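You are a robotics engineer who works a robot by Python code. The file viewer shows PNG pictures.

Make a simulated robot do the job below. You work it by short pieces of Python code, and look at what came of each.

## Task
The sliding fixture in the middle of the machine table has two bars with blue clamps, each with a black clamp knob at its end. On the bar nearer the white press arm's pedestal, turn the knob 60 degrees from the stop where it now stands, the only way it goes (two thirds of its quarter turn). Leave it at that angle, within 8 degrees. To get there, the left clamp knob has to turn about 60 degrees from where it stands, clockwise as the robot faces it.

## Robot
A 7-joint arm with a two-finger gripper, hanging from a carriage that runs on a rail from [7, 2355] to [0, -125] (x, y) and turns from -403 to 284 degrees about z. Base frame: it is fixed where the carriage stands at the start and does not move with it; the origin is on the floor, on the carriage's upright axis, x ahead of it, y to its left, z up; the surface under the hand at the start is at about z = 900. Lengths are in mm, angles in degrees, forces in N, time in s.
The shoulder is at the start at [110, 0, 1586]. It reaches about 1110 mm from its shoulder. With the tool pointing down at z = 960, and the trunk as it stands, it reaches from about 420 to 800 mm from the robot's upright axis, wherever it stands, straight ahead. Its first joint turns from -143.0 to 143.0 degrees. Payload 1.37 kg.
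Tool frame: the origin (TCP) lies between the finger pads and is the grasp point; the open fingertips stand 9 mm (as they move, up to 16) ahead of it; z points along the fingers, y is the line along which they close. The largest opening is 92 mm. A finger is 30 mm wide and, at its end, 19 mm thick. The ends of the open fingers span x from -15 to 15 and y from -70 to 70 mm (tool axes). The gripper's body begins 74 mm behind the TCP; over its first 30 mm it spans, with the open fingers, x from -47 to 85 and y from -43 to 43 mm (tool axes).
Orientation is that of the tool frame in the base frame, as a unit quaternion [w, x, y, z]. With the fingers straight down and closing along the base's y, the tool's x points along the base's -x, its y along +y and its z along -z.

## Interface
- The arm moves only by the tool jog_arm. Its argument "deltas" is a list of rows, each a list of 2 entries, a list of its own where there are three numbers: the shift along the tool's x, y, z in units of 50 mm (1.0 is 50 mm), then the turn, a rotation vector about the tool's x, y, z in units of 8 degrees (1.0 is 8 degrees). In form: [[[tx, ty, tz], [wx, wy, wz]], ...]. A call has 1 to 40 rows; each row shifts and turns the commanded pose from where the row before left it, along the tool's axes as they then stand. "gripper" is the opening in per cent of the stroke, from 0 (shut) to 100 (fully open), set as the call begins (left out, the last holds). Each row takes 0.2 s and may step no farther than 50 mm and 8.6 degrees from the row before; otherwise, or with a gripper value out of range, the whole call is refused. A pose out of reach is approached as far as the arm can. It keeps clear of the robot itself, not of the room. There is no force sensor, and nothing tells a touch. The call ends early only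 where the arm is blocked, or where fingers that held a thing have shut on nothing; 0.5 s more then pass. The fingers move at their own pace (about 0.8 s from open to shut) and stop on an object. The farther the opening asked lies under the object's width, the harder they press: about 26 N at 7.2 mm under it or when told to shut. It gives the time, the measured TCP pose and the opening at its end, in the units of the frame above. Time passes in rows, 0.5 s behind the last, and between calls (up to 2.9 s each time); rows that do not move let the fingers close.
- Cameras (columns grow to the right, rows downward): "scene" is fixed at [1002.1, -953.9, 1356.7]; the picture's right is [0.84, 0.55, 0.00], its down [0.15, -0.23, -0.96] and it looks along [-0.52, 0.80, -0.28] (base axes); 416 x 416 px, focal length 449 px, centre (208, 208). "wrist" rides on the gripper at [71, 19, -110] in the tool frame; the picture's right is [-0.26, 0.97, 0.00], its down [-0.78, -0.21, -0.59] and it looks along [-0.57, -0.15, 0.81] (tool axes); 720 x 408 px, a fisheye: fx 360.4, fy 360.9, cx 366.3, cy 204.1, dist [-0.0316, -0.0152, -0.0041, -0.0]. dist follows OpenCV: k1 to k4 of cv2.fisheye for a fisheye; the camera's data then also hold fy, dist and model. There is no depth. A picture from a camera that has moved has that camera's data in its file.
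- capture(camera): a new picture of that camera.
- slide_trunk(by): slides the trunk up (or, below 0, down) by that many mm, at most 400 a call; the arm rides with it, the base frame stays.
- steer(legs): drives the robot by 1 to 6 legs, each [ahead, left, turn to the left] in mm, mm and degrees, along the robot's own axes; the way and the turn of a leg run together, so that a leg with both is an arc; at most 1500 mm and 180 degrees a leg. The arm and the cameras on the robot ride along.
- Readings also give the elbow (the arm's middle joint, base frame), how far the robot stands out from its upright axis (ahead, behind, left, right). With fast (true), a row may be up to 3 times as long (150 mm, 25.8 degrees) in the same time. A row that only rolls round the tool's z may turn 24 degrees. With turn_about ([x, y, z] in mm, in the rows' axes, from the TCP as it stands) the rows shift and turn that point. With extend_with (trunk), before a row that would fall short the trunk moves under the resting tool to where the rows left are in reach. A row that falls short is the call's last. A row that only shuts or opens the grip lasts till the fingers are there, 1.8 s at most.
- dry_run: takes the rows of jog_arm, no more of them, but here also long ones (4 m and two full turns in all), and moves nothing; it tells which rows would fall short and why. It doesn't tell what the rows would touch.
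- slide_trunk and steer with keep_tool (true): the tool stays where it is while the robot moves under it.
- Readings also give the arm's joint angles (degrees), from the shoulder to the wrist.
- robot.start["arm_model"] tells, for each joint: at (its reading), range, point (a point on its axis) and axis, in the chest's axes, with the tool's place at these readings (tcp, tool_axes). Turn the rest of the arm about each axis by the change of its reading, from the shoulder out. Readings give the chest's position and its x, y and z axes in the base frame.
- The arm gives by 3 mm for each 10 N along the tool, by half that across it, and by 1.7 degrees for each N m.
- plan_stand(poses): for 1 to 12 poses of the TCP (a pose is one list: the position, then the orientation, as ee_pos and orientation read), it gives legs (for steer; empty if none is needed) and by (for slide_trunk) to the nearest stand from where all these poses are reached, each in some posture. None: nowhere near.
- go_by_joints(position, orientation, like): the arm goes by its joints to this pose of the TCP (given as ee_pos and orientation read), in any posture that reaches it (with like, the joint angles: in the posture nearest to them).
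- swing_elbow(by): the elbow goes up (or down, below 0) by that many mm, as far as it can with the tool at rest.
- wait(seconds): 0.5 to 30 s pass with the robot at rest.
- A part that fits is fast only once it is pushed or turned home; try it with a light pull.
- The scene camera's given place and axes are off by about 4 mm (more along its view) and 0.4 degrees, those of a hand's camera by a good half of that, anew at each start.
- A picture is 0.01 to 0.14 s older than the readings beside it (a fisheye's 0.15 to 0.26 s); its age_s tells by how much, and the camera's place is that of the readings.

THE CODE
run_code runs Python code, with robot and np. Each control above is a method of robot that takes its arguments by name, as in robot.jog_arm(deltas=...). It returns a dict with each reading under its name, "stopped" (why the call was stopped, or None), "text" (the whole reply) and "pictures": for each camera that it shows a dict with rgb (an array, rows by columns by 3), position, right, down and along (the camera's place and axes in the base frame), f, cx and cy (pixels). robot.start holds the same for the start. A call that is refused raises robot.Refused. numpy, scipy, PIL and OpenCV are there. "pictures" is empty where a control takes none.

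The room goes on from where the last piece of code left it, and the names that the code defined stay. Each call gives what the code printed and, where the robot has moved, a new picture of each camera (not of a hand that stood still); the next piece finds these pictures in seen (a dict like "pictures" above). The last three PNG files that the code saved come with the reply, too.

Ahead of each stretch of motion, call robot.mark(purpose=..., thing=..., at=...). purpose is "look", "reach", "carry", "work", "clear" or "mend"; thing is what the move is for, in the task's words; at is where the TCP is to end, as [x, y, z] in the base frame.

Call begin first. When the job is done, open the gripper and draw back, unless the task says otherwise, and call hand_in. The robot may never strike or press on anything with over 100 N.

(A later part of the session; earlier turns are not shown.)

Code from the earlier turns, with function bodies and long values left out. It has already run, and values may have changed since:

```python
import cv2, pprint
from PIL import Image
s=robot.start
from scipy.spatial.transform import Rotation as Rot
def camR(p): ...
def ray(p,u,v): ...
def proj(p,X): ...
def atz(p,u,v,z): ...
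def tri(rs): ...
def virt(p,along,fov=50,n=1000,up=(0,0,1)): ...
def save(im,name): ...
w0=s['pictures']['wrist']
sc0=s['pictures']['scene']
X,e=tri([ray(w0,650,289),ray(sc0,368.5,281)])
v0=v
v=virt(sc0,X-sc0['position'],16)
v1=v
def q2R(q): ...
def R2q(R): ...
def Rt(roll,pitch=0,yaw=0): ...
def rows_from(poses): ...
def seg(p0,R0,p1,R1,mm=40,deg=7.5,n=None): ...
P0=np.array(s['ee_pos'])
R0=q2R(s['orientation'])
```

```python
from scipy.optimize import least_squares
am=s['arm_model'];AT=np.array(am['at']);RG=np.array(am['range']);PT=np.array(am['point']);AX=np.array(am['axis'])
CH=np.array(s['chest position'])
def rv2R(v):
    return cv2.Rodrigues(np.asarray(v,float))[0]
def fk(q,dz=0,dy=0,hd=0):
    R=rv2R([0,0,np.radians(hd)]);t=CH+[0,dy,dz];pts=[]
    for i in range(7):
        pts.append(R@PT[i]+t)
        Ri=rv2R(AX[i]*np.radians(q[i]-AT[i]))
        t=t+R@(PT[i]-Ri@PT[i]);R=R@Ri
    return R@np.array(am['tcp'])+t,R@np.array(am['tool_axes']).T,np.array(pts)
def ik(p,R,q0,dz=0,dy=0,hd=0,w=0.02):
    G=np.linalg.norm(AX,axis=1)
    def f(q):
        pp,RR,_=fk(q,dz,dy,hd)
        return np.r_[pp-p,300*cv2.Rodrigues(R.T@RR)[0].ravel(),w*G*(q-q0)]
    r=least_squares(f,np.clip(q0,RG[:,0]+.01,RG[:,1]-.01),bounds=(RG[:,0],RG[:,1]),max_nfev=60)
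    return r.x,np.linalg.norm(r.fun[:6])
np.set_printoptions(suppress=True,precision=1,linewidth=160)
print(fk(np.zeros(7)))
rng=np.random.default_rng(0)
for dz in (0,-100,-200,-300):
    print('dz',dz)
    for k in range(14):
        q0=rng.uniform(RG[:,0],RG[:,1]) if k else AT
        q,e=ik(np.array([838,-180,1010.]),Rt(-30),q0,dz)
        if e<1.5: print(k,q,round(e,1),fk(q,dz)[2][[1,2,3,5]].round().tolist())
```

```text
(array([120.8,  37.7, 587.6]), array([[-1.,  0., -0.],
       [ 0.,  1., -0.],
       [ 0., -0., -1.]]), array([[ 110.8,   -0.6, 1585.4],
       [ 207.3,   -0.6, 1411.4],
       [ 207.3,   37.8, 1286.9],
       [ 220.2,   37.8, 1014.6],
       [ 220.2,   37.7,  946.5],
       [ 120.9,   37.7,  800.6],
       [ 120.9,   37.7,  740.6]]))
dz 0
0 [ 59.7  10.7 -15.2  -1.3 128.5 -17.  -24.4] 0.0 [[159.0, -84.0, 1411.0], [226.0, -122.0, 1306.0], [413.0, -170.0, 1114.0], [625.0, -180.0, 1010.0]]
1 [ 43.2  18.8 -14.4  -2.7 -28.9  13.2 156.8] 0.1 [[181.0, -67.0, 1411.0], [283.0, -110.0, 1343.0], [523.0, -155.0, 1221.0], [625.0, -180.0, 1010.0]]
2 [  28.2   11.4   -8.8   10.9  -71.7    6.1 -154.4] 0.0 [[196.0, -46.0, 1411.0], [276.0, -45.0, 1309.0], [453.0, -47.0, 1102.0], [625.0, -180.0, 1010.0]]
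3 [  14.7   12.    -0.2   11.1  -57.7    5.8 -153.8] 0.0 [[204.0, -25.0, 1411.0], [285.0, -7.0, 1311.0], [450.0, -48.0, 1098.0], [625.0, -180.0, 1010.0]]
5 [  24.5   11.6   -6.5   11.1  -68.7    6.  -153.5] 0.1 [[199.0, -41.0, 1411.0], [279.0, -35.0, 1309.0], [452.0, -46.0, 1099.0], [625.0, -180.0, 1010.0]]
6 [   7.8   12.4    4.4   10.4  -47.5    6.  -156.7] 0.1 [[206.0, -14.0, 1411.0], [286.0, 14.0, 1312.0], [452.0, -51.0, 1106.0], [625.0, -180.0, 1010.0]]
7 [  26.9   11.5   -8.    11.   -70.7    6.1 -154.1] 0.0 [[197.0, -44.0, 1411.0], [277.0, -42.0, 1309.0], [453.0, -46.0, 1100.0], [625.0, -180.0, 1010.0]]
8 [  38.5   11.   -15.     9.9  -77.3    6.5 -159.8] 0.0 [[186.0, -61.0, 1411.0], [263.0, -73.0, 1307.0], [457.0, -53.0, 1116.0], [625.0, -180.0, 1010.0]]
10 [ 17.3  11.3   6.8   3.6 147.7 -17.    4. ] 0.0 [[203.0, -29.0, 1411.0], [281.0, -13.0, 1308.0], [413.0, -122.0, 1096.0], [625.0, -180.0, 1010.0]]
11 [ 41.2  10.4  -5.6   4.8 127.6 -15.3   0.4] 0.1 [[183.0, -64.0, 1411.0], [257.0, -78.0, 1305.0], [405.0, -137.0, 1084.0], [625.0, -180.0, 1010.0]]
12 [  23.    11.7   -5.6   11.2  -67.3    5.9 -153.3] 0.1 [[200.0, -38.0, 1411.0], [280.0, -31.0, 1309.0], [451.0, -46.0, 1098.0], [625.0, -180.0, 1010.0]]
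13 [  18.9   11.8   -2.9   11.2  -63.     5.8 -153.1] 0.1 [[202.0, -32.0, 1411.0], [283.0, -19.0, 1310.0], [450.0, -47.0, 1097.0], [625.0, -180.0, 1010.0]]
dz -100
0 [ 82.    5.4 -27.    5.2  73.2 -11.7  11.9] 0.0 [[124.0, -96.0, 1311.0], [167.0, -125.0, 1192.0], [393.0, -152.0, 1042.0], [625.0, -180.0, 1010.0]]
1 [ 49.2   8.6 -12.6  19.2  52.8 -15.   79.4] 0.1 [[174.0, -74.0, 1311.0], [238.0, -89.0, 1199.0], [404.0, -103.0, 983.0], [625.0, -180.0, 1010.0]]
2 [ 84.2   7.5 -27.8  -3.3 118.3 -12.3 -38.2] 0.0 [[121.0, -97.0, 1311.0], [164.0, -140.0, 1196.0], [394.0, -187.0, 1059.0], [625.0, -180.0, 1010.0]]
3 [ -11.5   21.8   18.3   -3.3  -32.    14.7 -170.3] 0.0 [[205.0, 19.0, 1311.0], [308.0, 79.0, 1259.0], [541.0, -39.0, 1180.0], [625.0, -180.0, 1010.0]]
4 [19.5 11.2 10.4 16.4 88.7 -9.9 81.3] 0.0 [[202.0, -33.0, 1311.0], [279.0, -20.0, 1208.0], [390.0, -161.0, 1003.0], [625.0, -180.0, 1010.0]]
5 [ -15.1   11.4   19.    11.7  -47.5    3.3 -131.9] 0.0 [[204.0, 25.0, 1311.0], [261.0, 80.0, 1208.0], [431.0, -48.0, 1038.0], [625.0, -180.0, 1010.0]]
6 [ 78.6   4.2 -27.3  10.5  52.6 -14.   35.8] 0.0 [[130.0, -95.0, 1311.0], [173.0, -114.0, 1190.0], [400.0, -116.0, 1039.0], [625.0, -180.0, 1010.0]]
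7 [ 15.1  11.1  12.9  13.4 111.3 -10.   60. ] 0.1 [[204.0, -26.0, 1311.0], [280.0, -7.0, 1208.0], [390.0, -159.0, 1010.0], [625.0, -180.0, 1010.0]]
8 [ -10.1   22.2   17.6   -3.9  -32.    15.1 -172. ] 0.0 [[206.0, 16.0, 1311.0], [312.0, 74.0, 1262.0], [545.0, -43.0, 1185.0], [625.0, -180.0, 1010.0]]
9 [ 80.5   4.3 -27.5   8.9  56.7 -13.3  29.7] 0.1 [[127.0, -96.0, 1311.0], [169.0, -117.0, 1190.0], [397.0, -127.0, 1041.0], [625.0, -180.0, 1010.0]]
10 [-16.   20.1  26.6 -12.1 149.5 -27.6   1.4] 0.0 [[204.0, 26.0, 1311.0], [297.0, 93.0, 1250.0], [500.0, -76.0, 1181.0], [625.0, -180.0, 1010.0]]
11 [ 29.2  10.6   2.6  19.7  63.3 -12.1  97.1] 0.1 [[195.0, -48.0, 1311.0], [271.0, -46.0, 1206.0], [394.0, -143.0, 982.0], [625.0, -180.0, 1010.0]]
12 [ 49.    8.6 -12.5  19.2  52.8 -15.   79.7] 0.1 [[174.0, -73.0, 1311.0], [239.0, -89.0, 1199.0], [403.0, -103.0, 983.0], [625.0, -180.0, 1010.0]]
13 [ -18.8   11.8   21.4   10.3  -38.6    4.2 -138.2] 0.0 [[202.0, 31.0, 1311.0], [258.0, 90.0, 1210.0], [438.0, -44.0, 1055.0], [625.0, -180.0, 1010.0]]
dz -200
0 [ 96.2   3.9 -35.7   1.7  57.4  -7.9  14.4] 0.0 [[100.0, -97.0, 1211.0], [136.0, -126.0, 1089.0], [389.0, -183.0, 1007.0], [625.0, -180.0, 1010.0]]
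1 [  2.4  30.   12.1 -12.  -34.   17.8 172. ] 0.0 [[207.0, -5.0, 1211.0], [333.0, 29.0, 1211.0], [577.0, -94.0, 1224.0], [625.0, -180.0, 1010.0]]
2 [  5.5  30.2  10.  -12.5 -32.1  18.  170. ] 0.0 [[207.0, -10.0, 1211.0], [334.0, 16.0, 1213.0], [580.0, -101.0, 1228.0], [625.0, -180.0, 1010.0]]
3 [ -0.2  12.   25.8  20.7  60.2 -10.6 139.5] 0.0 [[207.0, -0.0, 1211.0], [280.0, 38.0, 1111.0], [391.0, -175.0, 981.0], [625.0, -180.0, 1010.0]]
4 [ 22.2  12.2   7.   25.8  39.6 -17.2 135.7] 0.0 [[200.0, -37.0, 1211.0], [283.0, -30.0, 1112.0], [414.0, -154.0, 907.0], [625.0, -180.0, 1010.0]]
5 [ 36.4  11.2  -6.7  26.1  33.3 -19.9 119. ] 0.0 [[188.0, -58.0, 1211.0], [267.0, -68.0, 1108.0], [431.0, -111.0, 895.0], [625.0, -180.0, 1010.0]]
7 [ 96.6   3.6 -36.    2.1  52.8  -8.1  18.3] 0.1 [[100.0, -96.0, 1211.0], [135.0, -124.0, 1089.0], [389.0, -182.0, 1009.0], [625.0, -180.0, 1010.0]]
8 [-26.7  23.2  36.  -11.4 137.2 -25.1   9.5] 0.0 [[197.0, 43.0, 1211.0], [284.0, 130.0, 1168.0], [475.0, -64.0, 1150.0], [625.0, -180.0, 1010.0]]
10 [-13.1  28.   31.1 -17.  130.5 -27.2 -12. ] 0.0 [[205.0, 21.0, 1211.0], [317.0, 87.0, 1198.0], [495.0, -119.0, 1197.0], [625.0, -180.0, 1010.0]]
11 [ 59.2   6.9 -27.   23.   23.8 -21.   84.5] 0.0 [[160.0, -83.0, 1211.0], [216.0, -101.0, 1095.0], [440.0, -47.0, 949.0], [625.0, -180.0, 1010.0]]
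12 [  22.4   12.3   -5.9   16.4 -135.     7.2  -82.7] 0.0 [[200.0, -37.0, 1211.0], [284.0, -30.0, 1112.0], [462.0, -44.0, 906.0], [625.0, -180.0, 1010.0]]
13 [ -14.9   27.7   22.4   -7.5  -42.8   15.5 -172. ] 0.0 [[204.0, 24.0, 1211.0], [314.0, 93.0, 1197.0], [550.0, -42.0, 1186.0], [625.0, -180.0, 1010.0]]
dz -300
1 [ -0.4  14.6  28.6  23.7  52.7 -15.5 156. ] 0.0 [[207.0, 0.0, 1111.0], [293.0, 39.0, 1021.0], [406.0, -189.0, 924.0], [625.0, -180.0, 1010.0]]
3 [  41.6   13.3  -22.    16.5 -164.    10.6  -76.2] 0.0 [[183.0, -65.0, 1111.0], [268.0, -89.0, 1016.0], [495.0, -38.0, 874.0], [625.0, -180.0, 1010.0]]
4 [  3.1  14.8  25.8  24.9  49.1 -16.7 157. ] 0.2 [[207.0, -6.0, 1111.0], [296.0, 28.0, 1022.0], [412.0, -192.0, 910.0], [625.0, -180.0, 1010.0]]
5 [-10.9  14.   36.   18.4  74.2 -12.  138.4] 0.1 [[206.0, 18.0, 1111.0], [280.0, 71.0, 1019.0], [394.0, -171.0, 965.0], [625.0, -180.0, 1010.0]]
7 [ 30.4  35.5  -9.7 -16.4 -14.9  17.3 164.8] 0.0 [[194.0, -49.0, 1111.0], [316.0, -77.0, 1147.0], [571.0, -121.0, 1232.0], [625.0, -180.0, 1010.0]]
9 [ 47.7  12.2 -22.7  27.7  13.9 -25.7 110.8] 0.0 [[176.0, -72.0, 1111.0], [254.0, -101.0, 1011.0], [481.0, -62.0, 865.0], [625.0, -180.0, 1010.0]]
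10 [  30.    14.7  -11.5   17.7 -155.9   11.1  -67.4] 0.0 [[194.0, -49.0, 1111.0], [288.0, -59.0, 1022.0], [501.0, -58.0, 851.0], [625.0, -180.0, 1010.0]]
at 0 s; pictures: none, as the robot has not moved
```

```python
L=68.2
def rx(a): c,s_=np.cos(a),np.sin(a);return np.array([[1,0,0],[0,c,-s_],[0,s_,c]])
def ry(a): c,s_=np.cos(a),np.sin(a);return np.array([[c,0,s_],[0,1,0],[-s_,0,c]])
def rz(a): c,s_=np.cos(a),np.sin(a);return np.array([[c,-s_,0],[s_,c,0],[0,0,1]])
def fk(q,dz=0,dy=0,hd=0,full=False):
    a=np.radians(q);R=rz(np.radians(hd));t=CH+[0,dy,dz]+R@np.array([110,0,0.]);pts=[];Rs=[]
    R=R@rz(-a[0])
    def adv(l):
        nonlocal t
        pts.append(t);Rs.append(R);t=t-R[:,2]*l
    for i in range(3): R=R@ry(-a[1]);adv(L)
    for i in range(2): R=R@rx(-a[2]);adv(L)
    for i in range(4): R=R@ry(-a[3]);adv(L)
    R=R@rz(-a[4]);adv(61)
    for i in range(3): R=R@ry(-a[5]);adv(L if i<2 else 60)
    R=R@rz(-a[6]);adv(153)
    if full: return t,R@np.diag([-1,1,-1.]),np.array(pts),Rs
    return t,R@np.diag([-1,1,-1.]),np.array(pts)
np.set_printoptions(precision=2)
print(fk(AT)[:2]);print(fk(AT)[2]-CH)
np.set_printoptions(precision=1)
for dz in (0,-50,-100,-150,-200,-300):
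    print('dz',dz)
    for k in range(10):
        q0=rng.uniform(RG[:,0],RG[:,1]) if k else AT
        q,e=ik(np.array([838,-180,1010.]),Rt(-30),q0,dz)
        if e<1.5: print(k,q,round(e,1),fk(q,dz)[2][[2,4,8,10,11]].round().astype(int).tolist())
```

```text
(array([ 443.22, -551.33, 1164.12]), array([[-1., -0., -0.],
       [-0.,  1.,  0.],
       [ 0.,  0., -1.]]))
[[ 110.      0.      0.  ]
 [  97.54  -33.43  -58.13]
 [  76.29  -90.4   -89.  ]
 [  52.54 -154.1   -83.51]
 [  68.88 -220.16  -78.97]
 [ 119.65 -265.65  -76.96]
 [ 170.45 -310.96  -72.81]
 [ 221.24 -356.05  -66.54]
 [ 271.96 -400.86  -58.14]
 [ 322.57 -445.35  -47.62]
 [ 367.83 -485.15  -38.21]
 [ 414.59 -526.26  -66.05]
 [ 442.45 -550.75 -123.28]
 [ 442.44 -550.74 -183.28]]
dz 0
0 [ 76.4   9.5 -25.    2.2  98.6 -11.   -3.4] 0.0 [[119, -33, 1369], [161, -86, 1254], [387, -131, 1108], [495, -163, 1045], [558, -174, 1022]]
1 [-105.   -16.1   25.3    5.7  137.    14.3  148.8] 0.0 [[125, -54, 1377], [178, -140, 1291], [404, -183, 1147], [499, -181, 1059], [559, -180, 1027]]
2 [ 10.5   9.3   6.4  11.3 139.2  -8.5  19.7] 0.0 [[143, -7, 1368], [204, -26, 1248], [376, -115, 1065], [492, -157, 1029], [558, -172, 1016]]
5 [  4.8  26.2  12.  -16.8 151.5 -27.1 -20. ] 0.0 [[195, -8, 1398], [325, -33, 1371], [504, -143, 1221], [524, -165, 1095], [564, -175, 1041]]
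6 [-118.8   -8.5   19.8   -7.5  -88.4  -11.    14.9] 0.1 [[125, -27, 1368], [173, -66, 1248], [386, -103, 1087], [495, -153, 1037], [558, -171, 1019]]
8 [  6.4   9.2   8.6  11.  145.3  -8.4  17.7] 0.0 [[143, -4, 1368], [205, -21, 1248], [376, -117, 1067], [492, -158, 1030], [558, -173, 1017]]
dz -50
0 [100.2   3.7 -33.1   1.2  59.9  -9.9  10. ] 0.0 [[108, -13, 1315], [141, -44, 1192], [381, -117, 1085], [494, -158, 1037], [558, -172, 1019]]
1 [ 86.   17.5 -32.2  -8.  -36.   13.5 142.6] 0.0 [[115, -60, 1330], [158, -157, 1253], [399, -197, 1139], [498, -186, 1056], [559, -182, 1026]]
2 [ 90.2  14.8 -32.6  -6.3 -47.8  11.6 146.5] 0.0 [[111, -52, 1325], [147, -140, 1235], [389, -187, 1124], [495, -182, 1050], [558, -181, 1024]]
3 [ -7.2   7.4  17.7  13.2 155.2  -5.4  26.5] 0.0 [[137, 3, 1317], [190, -12, 1194], [366, -134, 1040], [490, -164, 1021], [557, -175, 1014]]
4 [ 11.5   8.2   6.8  15.1 114.2  -6.2  47.5] 0.0 [[139, -6, 1318], [194, -26, 1194], [368, -119, 1024], [491, -159, 1015], [557, -173, 1012]]
5 [ -51.1   13.9   34.    -6.9   -6.6   18.6 -162.2] 0.0 [[141, 37, 1324], [223, 77, 1231], [433, -54, 1124], [506, -133, 1052], [560, -164, 1025]]
6 [ -50.1    3.6   32.3    3.6 -152.5   -9.5   11. ] 0.0 [[119, 9, 1315], [162, 4, 1191], [380, -118, 1082], [493, -158, 1035], [558, -173, 1019]]
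7 [ 82.4   4.2 -30.1   7.4  55.8 -11.5  26.1] 0.1 [[113, -15, 1315], [150, -38, 1191], [389, -86, 1073], [495, -147, 1033], [558, -169, 1018]]
8 [ 91.9  13.5 -32.7  -5.5 -54.1  10.8 149.2] 0.1 [[109, -48, 1323], [143, -130, 1228], [386, -181, 1118], [495, -180, 1048], [558, -180, 1023]]
9 [29.7  8.2 -5.  15.4 88.1 -8.4 52. ] 0.0 [[136, -15, 1317], [188, -38, 1194], [375, -96, 1022], [492, -151, 1014], [558, -170, 1011]]
dz -100
0 [ 89.   -0.1 -36.    9.4  28.6 -13.4  37.4] 0.0 [[111, 0, 1264], [151, 1, 1141], [399, -60, 1060], [498, -137, 1028], [559, -165, 1016]]
1 [16.5  7.9  4.1 18.4 77.1 -6.7 81.7] 0.0 [[138, -9, 1267], [189, -29, 1142], [370, -116, 985], [491, -158, 1001], [557, -173, 1007]]
4 [ -5.6   6.8  19.4  16.3 121.8  -3.2  64.2] 0.0 [[135, 2, 1266], [183, -16, 1142], [362, -147, 1008], [489, -169, 1009], [557, -176, 1010]]
5 [ 12.1   7.8   7.4  18.2 -97.6   5.9 -97.8] 0.1 [[138, -6, 1267], [189, -26, 1143], [367, -124, 987], [490, -161, 1002], [557, -173, 1007]]
6 [  17.9    7.9    3.1   18.4 -104.5    7.   -98.6] 0.1 [[137, -9, 1267], [189, -30, 1142], [370, -114, 984], [491, -157, 1001], [557, -172, 1007]]
7 [141.   -2.2 -34.   -9.9  36.9  -4.9   2.7] 0.0 [[117, 4, 1264], [152, -16, 1140], [365, -153, 1052], [490, -171, 1025], [557, -177, 1015]]
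8 [ 13.3   7.9   6.5  18.2 -98.9   6.1 -98. ] 0.1 [[138, -7, 1267], [189, -27, 1143], [368, -122, 986], [491, -160, 1002], [557, -173, 1007]]
9 [  -6.1    6.8   19.7   16.3  -56.6    3.2 -116.8] 0.0 [[135, 2, 1266], [183, -16, 1142], [362, -148, 1008], [489, -169, 1009], [557, -176, 1010]]
dz -150
0 [ 73.6   1.9 -36.   14.6  23.1 -14.5  53.4] 0.0 [[113, -7, 1214], [155, -7, 1091], [406, -42, 1026], [499, -130, 1016], [559, -163, 1012]]
1 [ 34.1   7.5 -10.6  20.6  45.8 -11.5  88.2] 0.0 [[133, -16, 1217], [183, -34, 1092], [389, -80, 956], [495, -144, 991], [558, -168, 1004]]
3 [-109.6   -2.6   34.7  -15.2 -155.   -14.5   55.6] 0.1 [[114, -9, 1214], [156, -12, 1091], [405, -42, 1021], [499, -130, 1014], [559, -163, 1011]]
4 [-106.4   -1.9   36.   -14.5 -156.9  -14.5   53.4] 0.1 [[113, -7, 1214], [155, -7, 1091], [406, -42, 1026], [499, -130, 1016], [559, -163, 1012]]
5 [-22.5   4.2  32.1  15.4 164.   -1.   47.4] 0.1 [[125, 5, 1215], [164, -18, 1092], [360, -170, 1012], [489, -177, 1011], [557, -179, 1010]]
7 [ 43.8   6.7 -18.5  19.8  40.1 -12.9  78.5] 0.0 [[128, -17, 1216], [176, -33, 1092], [396, -61, 970], [497, -137, 996], [559, -166, 1005]]
8 [  29.1    7.8   -6.3   20.9 -131.1   10.7  -86.8] 0.1 [[135, -14, 1217], [185, -34, 1092], [385, -91, 952], [494, -149, 989], [558, -169, 1003]]
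9 [-118.3   -4.3   30.4  -17.    30.    14.2 -117.8] 0.0 [[118, -14, 1215], [162, -22, 1091], [404, -43, 1005], [499, -131, 1008], [559, -163, 1009]]
dz -200
0 [ 64.    3.4 -36.   18.   16.1 -15.6  66. ] 0.0 [[116, -12, 1165], [162, -14, 1043], [413, -33, 995], [501, -127, 1004], [559, -162, 1008]]
1 [ 64.    3.4 -36.   18.   16.1 -15.6  65.9] 0.0 [[116, -12, 1165], [162, -14, 1043], [413, -33, 995], [501, -126, 1004], [559, -162, 1008]]
2 [  13.6    8.3    8.5   22.6 -133.7    9.5  -56.2] 0.0 [[139, -8, 1168], [192, -31, 1044], [380, -138, 925], [493, -165, 980], [558, -175, 1000]]
8 [ 33.    7.9 -11.2  22.7  35.2 -13.5  99.7] 0.0 [[134, -16, 1167], [187, -34, 1044], [400, -79, 926], [498, -144, 980], [559, -168, 1000]]
dz -300
0 [ 52.3   6.8 -36.   22.4   2.9 -18.2  85.2] 0.0 [[126, -20, 1066], [184, -29, 951], [431, -29, 939], [505, -124, 984], [560, -161, 1001]]
2 [  -7.2    8.    33.3   22.1 -127.8    7.9  -17.5] 0.0 [[139, 3, 1067], [194, -28, 953], [374, -197, 932], [492, -186, 983], [557, -182, 1001]]
3 [  25.3   10.1   -4.2   25.9 -152.6   16.8  -56.1] 0.0 [[143, -16, 1069], [208, -41, 952], [421, -111, 869], [503, -155, 958], [560, -171, 992]]
8 [-10.6   7.3  36.   21.3  54.6  -7.  164.6] 0.0 [[136, 4, 1067], [189, -27, 952], [371, -198, 941], [491, -186, 986], [557, -182, 1002]]
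at 0 s; pictures: none, as the robot has not moved
```

```python
BOX=[((430,-780,900),(800,-440,1070)),((480,-450,900),(755,-262,1065)),((770,-480,900),(850,-330,1010)),((250,-1000,0),(2000,800,945)),((856,-520,900),(1500,-100,1070))]
def body_pts(q,dz=0,open_=70):
    t,R,pts,Rs=fk(q,dz,full=True);out=[];lab=[]
    for i,(p,Ri) in enumerate(zip(pts[:-1],Rs[:-1])):
        for w in (-60,0,60):
            for a in np.arange(8)*np.pi/4:
                l=np.array([45*np.cos(a),w,45*np.sin(a)]) if i not in (3,4) else np.array([w,45*np.cos(a),45*np.sin(a)])
                out.append(p+Ri@l);lab.append(i)
    for l in [(x,y,z) for x in (-47,100) for y in (-45,45) for z in (-74,-135)]+[(x,y,12) for x in (-15,15) for y in (-open_,open_)]:
        out.append(t+R@np.array(l,float));lab.append(20)
    return np.array(out),lab
def clear(q,dz=0,open_=70):
    P,lab=body_pts(q,dz,open_);best=(1e9,)
    for j,(lo,hi) in enumerate(BOX):
        d=np.linalg.norm(np.maximum(np.maximum(np.array(lo)-P,P-np.array(hi)),0),axis=1);i=d.argmin()
        if d[i]<best[0]: best=(round(d[i]),j,lab[i])
    return best
for pl,pit,roll in [((780,-175,1110),45,-60),((800,-175,1100),45,-60),((780,-175,1080),30,-60),((770,-175,1040),15,-60),((780,-175,1030),10,-60),((780,-175,1010),0,-60)]:
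    q,e=ik(np.array(pl,float),Rt(roll,pit),np.array([76,15,-25,2,80,-15,-20.]))
    print(pl,pit,q,round(e,1),clear(q))
    print('   ',[clear(AT+(q-AT)*u)[0] for u in np.linspace(0,1,11)])
    poses=[(P0,R0),(np.array([760,-260,1160.]),Rt(-120,60)),(np.array(pl,float),Rt(roll,pit)),(np.array([810,-180,1010.]),Rt(roll,0)),(np.array([838,-180,1010.]),Rt(roll,0)),(np.array([838,-180,1010.]),Rt(roll+65,0))]
    print('   ',robot.dry_run(deltas=rows_from(poses))['text'])
```

```text
(780, -175, 1110) 45 [ 65.5  37.  -36.  -12.8  84.3  -5.1  53.4] 68.6 (33, 4, 20)
    [82, 61, 43, 28, 20, 10, 2, 5, 44, 45, 33]
    would fall short: row 1 (row 1: joint 3, 6 at its end (1 is at the shoulder); short by 287.0 mm and 44.0 degrees; another posture of the arm reaches the last pose; with extend_with the robot looks for a place from which the rows are in reach)
(800, -175, 1100) 45 [ 63.8  37.  -36.  -13.1  90.5  -4.1  48.4] 48.9 (33, 4, 20)
    [82, 61, 42, 28, 21, 12, 4, 21, 55, 48, 33]
    would fall short: row 1 (row 1: joint 3, 6 at its end (1 is at the shoulder); short by 287.0 mm and 44.0 degrees; another posture of the arm reaches the last pose; with extend_with the robot looks for a place from which the rows are in reach)
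(780, -175, 1080) 30 [ 65.3  35.7 -36.  -17.  164.  -11.2 -29.7] 60.8 (23, 4, 20)
    [82, 46, 35, 36, 46, 82, 80, 53, 30, 37, 23]
    would fall short: row 1 (row 1: joint 3, 6 at its end (1 is at the shoulder); short by 287.0 mm and 44.0 degrees; another posture of the arm reaches the last pose; with extend_with the robot looks for a place from which the rows are in reach)
(770, -175, 1040) 15 [141.    3.2 -36.  -13.6 112.4  -2.  -90.6] 19.6 (13, 3, 20)
    [82, 0, 0, 0, 0, 0, 0, 0, 0, 0, 13]
    would fall short: row 1 (row 1: joint 3, 6 at its end (1 is at the shoulder); short by 287.0 mm and 44.0 degrees; another posture of the arm reaches the last pose; with extend_with the robot looks for a place from which the rows are in reach)
(780, -175, 1030) 10 [ 68.9   0.1 -29.6  17.1  25.1 -16.4  24.4] 0.0 (16, 3, 20)
    [82, 61, 47, 39, 38, 31, 39, 42, 15, 0, 16]
    would fall short: row 1 (row 1: joint 3, 6 at its end (1 is at the shoulder); short by 287.0 mm and 44.0 degrees; another posture of the arm reaches the last pose; with extend_with the robot looks for a place from which the rows are in reach)
(780, -175, 1010) 0 [115.4   7.3 -31.8  -8.1  96.2 -11.1 -59.9] 0.0 (0, 3, 20)
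    [82, 15, 0, 0, 0, 0, 0, 0, 0, 0, 0]
    would fall short: row 1 (row 1: joint 3, 6 at its end (1 is at the shoulder); short by 287.0 mm and 44.0 degrees; another posture of the arm reaches the last pose; with extend_with the robot looks for a place from which the rows are in reach)
at 0 s; pictures: scene, wrist
```

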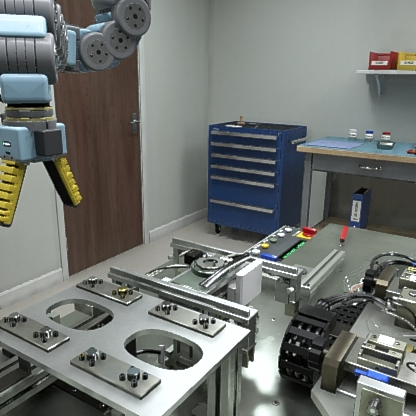

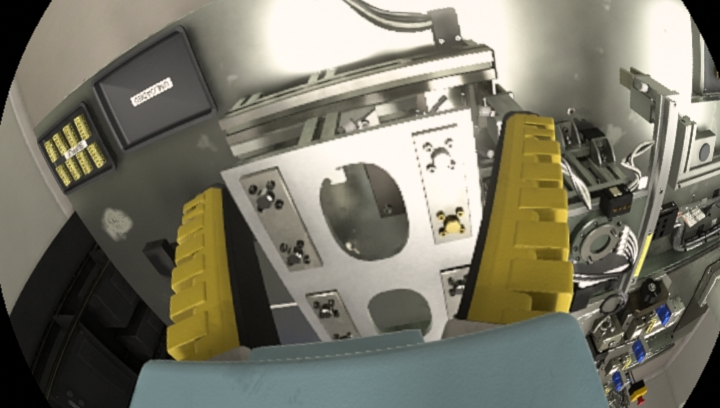

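```python
def gam(im,g=0.5): return (255*(im/255.)**g).astype(np.uint8)
K=np.array([840,-180,1010.])
a=virt(w0,K-w0['position'],8,700);b=virt(sc0,K-sc0['position'],6,700)
save(np.hstack([gam(a['rgb']),gam(b['rgb'])]),'a.png')
def ik3(p,R,q0,j3,dz=0):
    def f(q):
        pp,RR,_=fk(q,dz)
        return np.r_[pp-p,300*cv2.Rodrigues(R.T@RR)[0].ravel(),q[2]-j3]
    r=least_squares(f,np.clip(q0,RG[:,0]+.01,RG[:,1]-.01),bounds=(RG[:,0],RG[:,1]),max_nfev=80)
    return r.x,np.linalg.norm(r.fun[:6])
for pl,pit,roll in [((760,-170,1130),10,-60),((780,-170,1130),0,-60),((770,-170,1090),5,-60),((780,-170,1050),0,-60),((790,-180,1010),0,-60),((838,-180,1010),0,-60)]:
  for j3 in (-30,-20,-10,0):
    q,e=ik3(np.array(pl,float),Rt(roll,pit),np.array([50,5,-20,20,50,-12,50.]),j3)
    print(pl,pit,q,round(e,1),clear(q),[clear(AT+(q-AT)*u)[0] for u in np.linspace(0,1,11)])
```

```text
(760, -170, 1130) 10 [ 49.2   1.  -30.   25.3  12.7 -20.5  45.4] 0.0 (66, 1, 12) [82, 83, 89, 98, 110, 119, 111, 96, 75, 67, 66]
(760, -170, 1130) 10 [ 40.5   2.5 -20.   26.3  21.9 -19.2  60.1] 0.0 (70, 1, 12) [82, 88, 95, 99, 99, 102, 92, 73, 58, 53, 70]
(760, -170, 1130) 10 [ 32.5   3.4 -10.   26.7  29.5 -17.4  74.4] 0.0 (72, 1, 12) [82, 90, 96, 95, 86, 77, 70, 60, 47, 33, 72]
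(760, -170, 1130) 10 [ 24.8   3.8  -0.   26.7  35.5 -15.1  88.7] 0.0 (69, 1, 12) [82, 91, 93, 85, 69, 47, 29, 31, 29, 20, 69]
(780, -170, 1130) 0 [ 58.4   0.5 -30.   21.1  30.9 -17.9  28.6] 0.0 (49, 1, 12) [82, 72, 72, 77, 90, 104, 96, 85, 67, 47, 49]
(780, -170, 1130) 0 [ 45.4   2.8 -20.   22.6  41.4 -15.5  42.3] 0.0 (39, 1, 12) [82, 81, 85, 91, 97, 105, 88, 71, 49, 39, 39]
(780, -170, 1130) 0 [ 34.2   4.  -10.   23.4  49.5 -12.7  55.2] 0.0 (39, 1, 12) [82, 85, 91, 94, 90, 93, 70, 50, 31, 30, 39]
(780, -170, 1130) 0 [23.7  4.5 -0.  23.5 55.8 -9.7 67.9] 0.0 (48, 1, 11) [82, 87, 91, 88, 77, 60, 51, 31, 28, 13, 48]
(770, -170, 1090) 5 [ 60.3  -0.2 -30.   20.9  26.3 -18.2  29. ] 0.0 (48, 1, 12) [82, 70, 66, 68, 76, 82, 80, 64, 43, 31, 48]
(770, -170, 1090) 5 [ 46.7   2.2 -20.   22.5  37.3 -16.   43.4] 0.0 (34, 1, 12) [82, 79, 80, 81, 82, 87, 70, 48, 32, 25, 34]
(770, -170, 1090) 5 [ 35.1   3.4 -10.   23.2  45.6 -13.4  56.9] 0.0 (27, 1, 12) [82, 83, 85, 84, 76, 75, 55, 32, 28, 15, 27]
(770, -170, 1090) 5 [ 24.2   3.9  -0.   23.3  52.  -10.4  70.2] 0.0 (33, 1, 12) [82, 85, 85, 77, 61, 40, 41, 36, 4, 4, 33]
(780, -170, 1050) 0 [ 76.1  -1.2 -30.   15.2  39.3 -17.3   7.8] 0.0 (29, 1, 20) [82, 53, 36, 27, 28, 26, 37, 42, 6, 8, 29]
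(780, -170, 1050) 0 [ 54.5   2.6 -20.   17.7  57.7 -14.2  19.7] 0.0 (29, 1, 20) [82, 68, 63, 62, 66, 69, 55, 32, 15, 2, 29]
(780, -170, 1050) 0 [ 38.3   4.2 -10.   18.9  72.  -11.1  28.1] 0.0 (29, 1, 20) [82, 75, 76, 77, 77, 74, 47, 20, 6, 0, 29]
(780, -170, 1050) 0 [23.7  4.7  0.  19.2 88.  -7.9 32.2] 0.0 (29, 1, 20) [82, 79, 81, 82, 77, 63, 34, 4, 0, 0, 29]
(790, -180, 1010) 0 [ 95.1  -1.4 -30.    8.6  41.3 -16.1  -7.4] 0.0 (0, 3, 12) [82, 36, 2, 0, 0, 0, 0, 0, 0, 0, 0]
(790, -180, 1010) 0 [ 61.6   4.  -20.   13.2  69.5 -13.6   3.8] 0.0 (0, 3, 11) [82, 60, 48, 43, 46, 46, 36, 18, 0, 0, 0]
(790, -180, 1010) 0 [ 41.6   5.6 -10.   15.1  87.9 -11.1   9.4] 0.0 (0, 3, 11) [82, 69, 66, 68, 77, 66, 43, 13, 0, 0, 0]
(790, -180, 1010) 0 [ 24.3   6.2   0.   15.5 109.8  -8.7   8.1] 0.0 (0, 3, 11) [82, 73, 76, 81, 83, 69, 44, 10, 0, 0, 0]
(838, -180, 1010) 0 [ 79.6  12.2 -26.2  -2.1 117.2 -11.8 -50.2] 1.1 (0, 3, 20) [82, 40, 20, 24, 33, 31, 32, 7, 0, 0, 0]
(838, -180, 1010) 0 [ 61.7   8.5 -20.    7.4  91.7 -11.  -15.7] 0.0 (0, 3, 12) [82, 56, 44, 44, 53, 50, 47, 25, 0, 0, 0]
(838, -180, 1010) 0 [ 40.1   9.1 -10.   10.9 103.4 -10.   -5.8] 0.0 (0, 3, 11) [82, 66, 65, 71, 81, 74, 63, 37, 0, 0, 0]
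(838, -180, 1010) 0 [ 22.    9.4  -0.   11.7 123.   -8.8  -6. ] 0.0 (0, 3, 11) [82, 70, 74, 85, 89, 81, 67, 21, 0, 0, 0]
at 0 s; pictures: a.png
```

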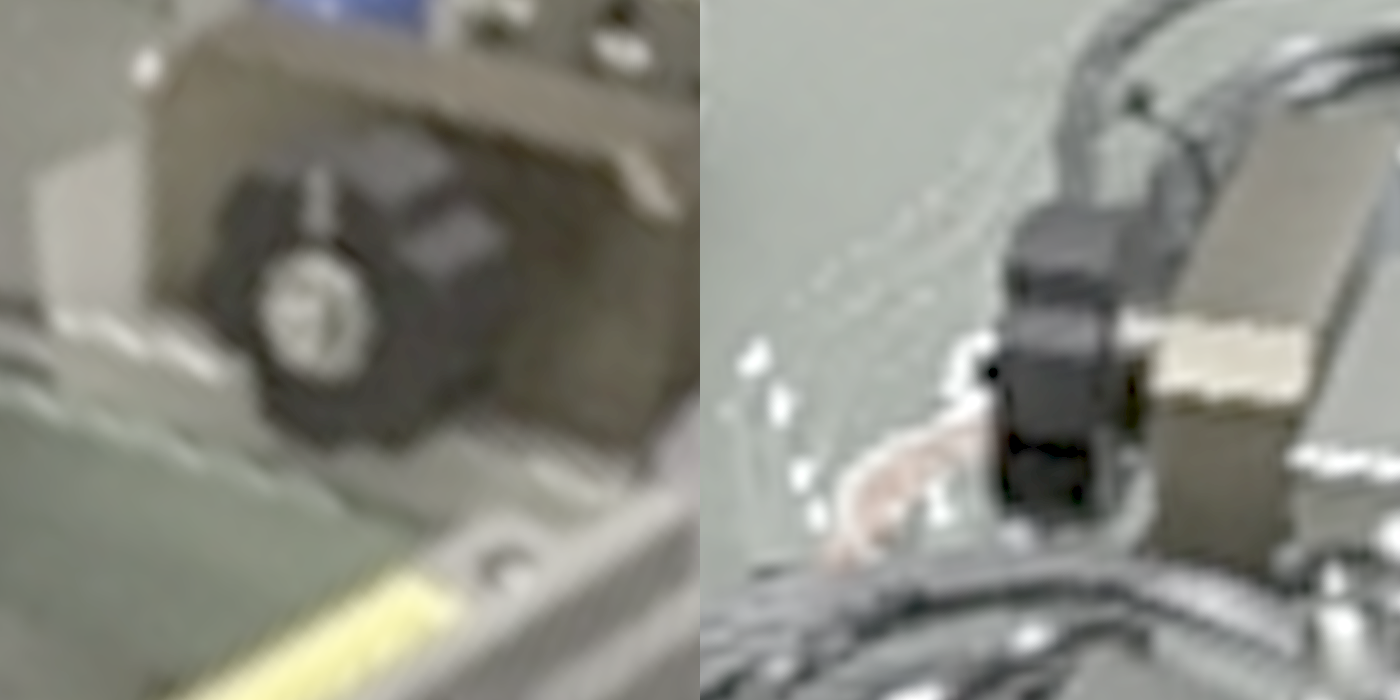

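```python
CT=R0.T@(w0['position']-P0);CR=R0.T@camR(w0)
def wcam(p,R):
    c=dict(w0);M=R@CR;c.update(position=np.array(p)+R@CT,right=M[:,0],down=M[:,1],along=M[:,2]);return c
im=w0['rgb'].copy()
C=[((760,-170,1130),10,-60),((760,-170,1110),20,-60),((770,-160,1100),15,-60),((770,-160,1100),15,-90),((770,-160,1100),15,-30),((760,-150,1080),10,-60),((760,-150,1080),10,-30)]
for i,(pl,pit,roll) in enumerate(C):
    c=wcam(pl,Rt(roll,pit));uv=proj(c,K)
    cv2.putText(im,str(i),tuple(int(x) for x in uv),0,0.5,(255,0,0),2)
    for j3 in (-28,-20):
        q,e=ik3(np.array(pl,float),Rt(roll,pit),np.array([50,5,-20,20,50,-12,50.]),j3)
        print(i,uv,q,round(e,1),clear(q),[clear(AT+(q-AT)*u)[0] for u in np.linspace(0,1,11)])
        poses=[(P0,R0)]+[fk(AT+(q-AT)*u)[:2] for u in np.linspace(0,1,25)[1:]]
        print('    ',robot.dry_run(deltas=rows_from(poses))['text'])
save(cv2.resize(im,None,fx=2,fy=2),'a.png')
for uv in [(660,95),(679,93),(675,102),(668,100),(655,220),(631,290),(638,275)]: print(uv,atz(w0,*uv,1050),atz(w0,*uv,1040))
```

```text
0 [274.4 204.7] [ 47.3   1.4 -28.   25.5  14.7 -20.3  48.5] 0.0 (66, 1, 12) [82, 84, 91, 99, 110, 116, 107, 91, 71, 66, 66]
     every row is in reach
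0 [274.4 204.7] [ 40.5   2.5 -20.   26.3  21.9 -19.2  60.1] 0.0 (70, 1, 12) [82, 88, 95, 99, 99, 102, 92, 73, 58, 53, 70]
     every row is in reach
1 [307.9 166.1] [ 44.5   2.5 -28.   26.2   0.9 -22.1  58. ] 0.0 (75, 1, 20) [82, 87, 95, 101, 106, 106, 103, 84, 67, 63, 75]
     every row is in reach
1 [307.9 166.1] [ 38.2   3.5 -20.   26.9   9.  -21.9  69.2] 0.0 (75, 1, 20) [82, 90, 97, 99, 95, 90, 81, 68, 50, 48, 75]
     every row is in reach
2 [313.4 190.7] [ 47.3   1.7 -28.   24.4   9.  -19.6  51.3] 0.0 (64, 1, 12) [82, 82, 86, 91, 97, 100, 90, 70, 50, 56, 64]
     every row is in reach
2 [313.4 190.7] [ 39.6   3.  -20.   25.3  16.2 -18.9  63.2] 0.0 (66, 1, 12) [82, 86, 91, 92, 88, 87, 78, 55, 45, 43, 66]
     every row is in reach
3 [270.1 158.5] [ 47.3   1.7 -28.   24.4   9.  -19.6  21.3] 0.0 (56, 1, 20) [82, 83, 89, 96, 102, 106, 92, 70, 50, 54, 56]
     every row is in reach
3 [270.1 158.5] [ 39.6   3.  -20.   25.3  16.2 -18.9  33.2] 0.0 (56, 1, 20) [82, 87, 93, 97, 94, 96, 79, 55, 43, 46, 56]
     every row is in reach
4 [366.5 201. ] [ 47.3   1.7 -28.   24.4   9.  -19.6  81.3] 0.0 (54, 1, 20) [82, 81, 84, 86, 92, 93, 90, 70, 54, 58, 54]
     every row is in reach
4 [366.5 201. ] [ 39.6   3.  -20.   25.3  16.2 -18.9  93.2] 0.0 (54, 1, 20) [82, 85, 88, 87, 86, 83, 78, 56, 47, 58, 54]
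     every row is in reach
5 [337.8 187.2] [ 51.    0.  -28.   23.3  20.3 -18.2  39.6] 0.0 (58, 1, 12) [82, 76, 77, 80, 86, 93, 78, 59, 40, 46, 58]
     every row is in reach
5 [337.8 187.2] [ 41.9   1.6 -20.   24.3  27.4 -16.8  52.1] 0.0 (50, 1, 12) [82, 81, 84, 84, 83, 85, 66, 42, 37, 40, 50]
     every row is in reach
6 [386.1 187.9] [ 50.9   0.  -28.   23.3  20.3 -18.2  69.6] 0.0 (51, 1, 20) [82, 75, 74, 75, 81, 86, 78, 58, 45, 46, 51]
     every row is in reach
6 [386.1 187.9] [ 41.9   1.5 -20.   24.3  27.4 -16.8  82. ] 0.0 (50, 1, 12) [82, 81, 81, 80, 80, 80, 66, 44, 36, 40, 50]
     every row is in reach
(660, 95) [ 485.3 -299.6 1050. ] [ 490.4 -289.3 1040. ]
(679, 93) [ 485.4 -268.8 1050. ] [ 490.5 -257.2 1040. ]
(675, 102) [ 494.1 -274.7 1050. ] [ 499.6 -263.4 1040. ]
(668, 100) [ 491.2 -286.6 1050. ] [ 496.5 -275.8 1040. ]
(655, 220) [ 635.5 -271.9 1050. ] [ 647.2 -260.4 1040. ]
(631, 290) [ 759.5 -270.9 1050. ] [ 776.7 -259.4 1040. ]
(638, 275) [ 729.6 -268.7 1050. ] [ 745.4 -257.1 1040. ]
at 0 s; pictures: scene, wrist, a.png
```

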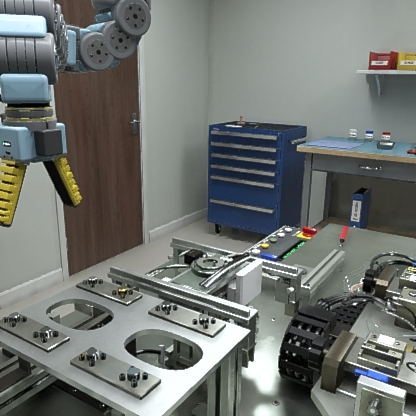

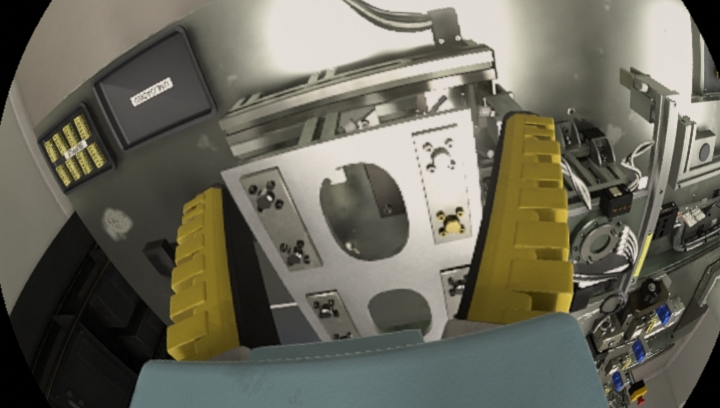

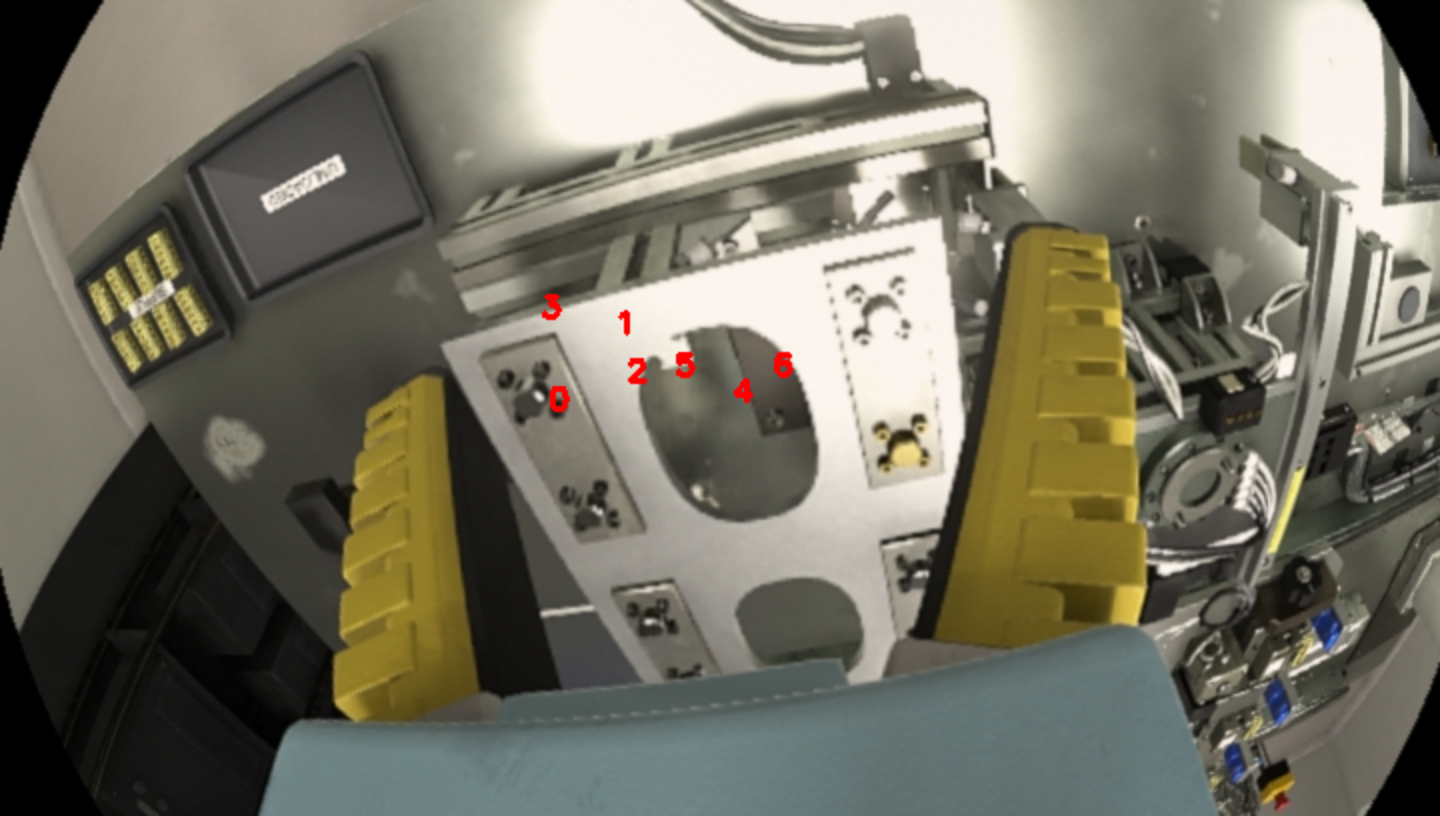

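```python
P1=np.array([760,-160,1110.]);R1=Rt(-60,14)
q,e=ik3(P1,R1,np.array([50,5,-20,20,50,-12,50.]),-27)
path=np.array([fk(AT+(q-AT)*u)[0] for u in np.linspace(0,1,11)])
cl=[clear(AT+(q-AT)*u)[0] for u in np.linspace(0,1,21)]
print(q,e,cl);print(path)
if path[:,0].max()<880 and min(cl)>45:
    robot.mark(purpose='reach',thing='left clamp knob',at=P1.tolist())
    r=robot.go_by_joints(position=P1.tolist(),orientation=R2q(R1),like=q.tolist());print(r['text'])
```

```text
[ 44.9   1.5 -27.   25.7  10.8 -20.2  52.6] 4.6596988876762525e-05 [82, 83, 85, 87, 91, 94, 97, 99, 104, 105, 107, 105, 96, 87, 77, 66, 58, 57, 61, 67, 68]
[[ 443.2 -551.3 1164.1]
 [ 555.8 -509.8 1172.4]
 [ 648.9 -459.9 1188.3]
 [ 721.4 -408.  1206.4]
 [ 773.9 -358.7 1221.4]
 [ 808.4 -314.4 1228.5]
 [ 826.9 -275.6 1224.9]
 [ 830.8 -241.5 1209.3]
 [ 820.7 -211.2 1182.8]
 [ 797.  -183.9 1148.2]
 [ 760.  -160.  1110. ]]
time_s: 6.7
ee_pos: [759.6, -158.1, 1108.5]
orientation: [0.307, 0.684, 0.393, 0.533]
grip_width: 91.6
joint angles: [45.2, 1.5, -27.4, 25.6, 10.3, -20.2, 52.2]
elbow: [360.7, 9.4, 1138.3]
trunk travel left (down, up): [-418.0, 163.0]
robot x, y, heading: [2.5, 0.0, 0.1]
stands out: [785.0, 140.0, 138.0, 223.0]
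chest position: [0.8, -0.5, 1500.2]
chest axes: [[1.0, 0.0, 0.0], [0.0, 1.0, 0.0001], [0.0, -0.0001, 1.0]]
at 7 s; pictures: scene, wrist
```

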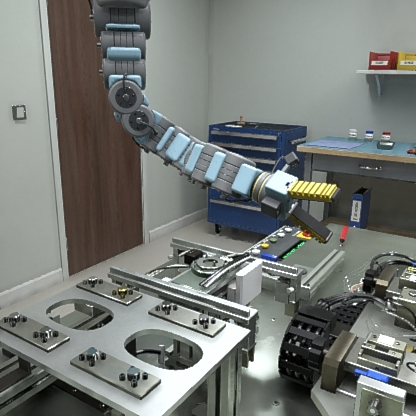

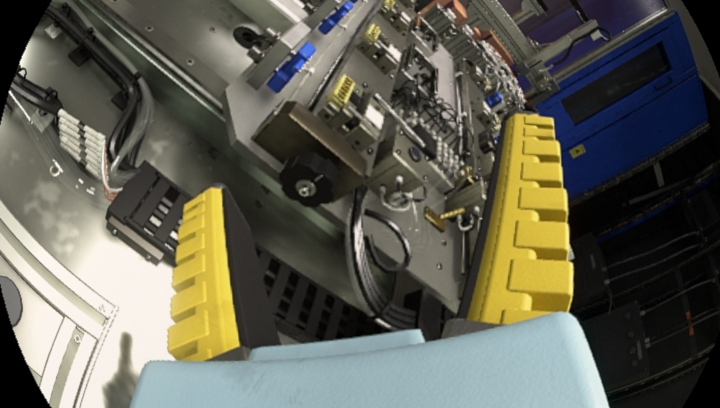

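```python
w1=seen['wrist'];sc1=seen['scene']
v2=virt(w1,K-w1['position'],24,1000);save(gam(v2['rgb'],0.55),'a.png')
v3=virt(w1,K-w1['position'],100,1200);save(gam(v3['rgb'],0.75),'b.png')
Image.fromarray(sc1['rgb'][100:320,120:416]).resize((1480,1100),Image.LANCZOS).save('c.png')
print(w1['position'])
```

```text
[ 664.8 -108.  1187.7]
at 7 s; pictures: a.png, b.png, c.png
```

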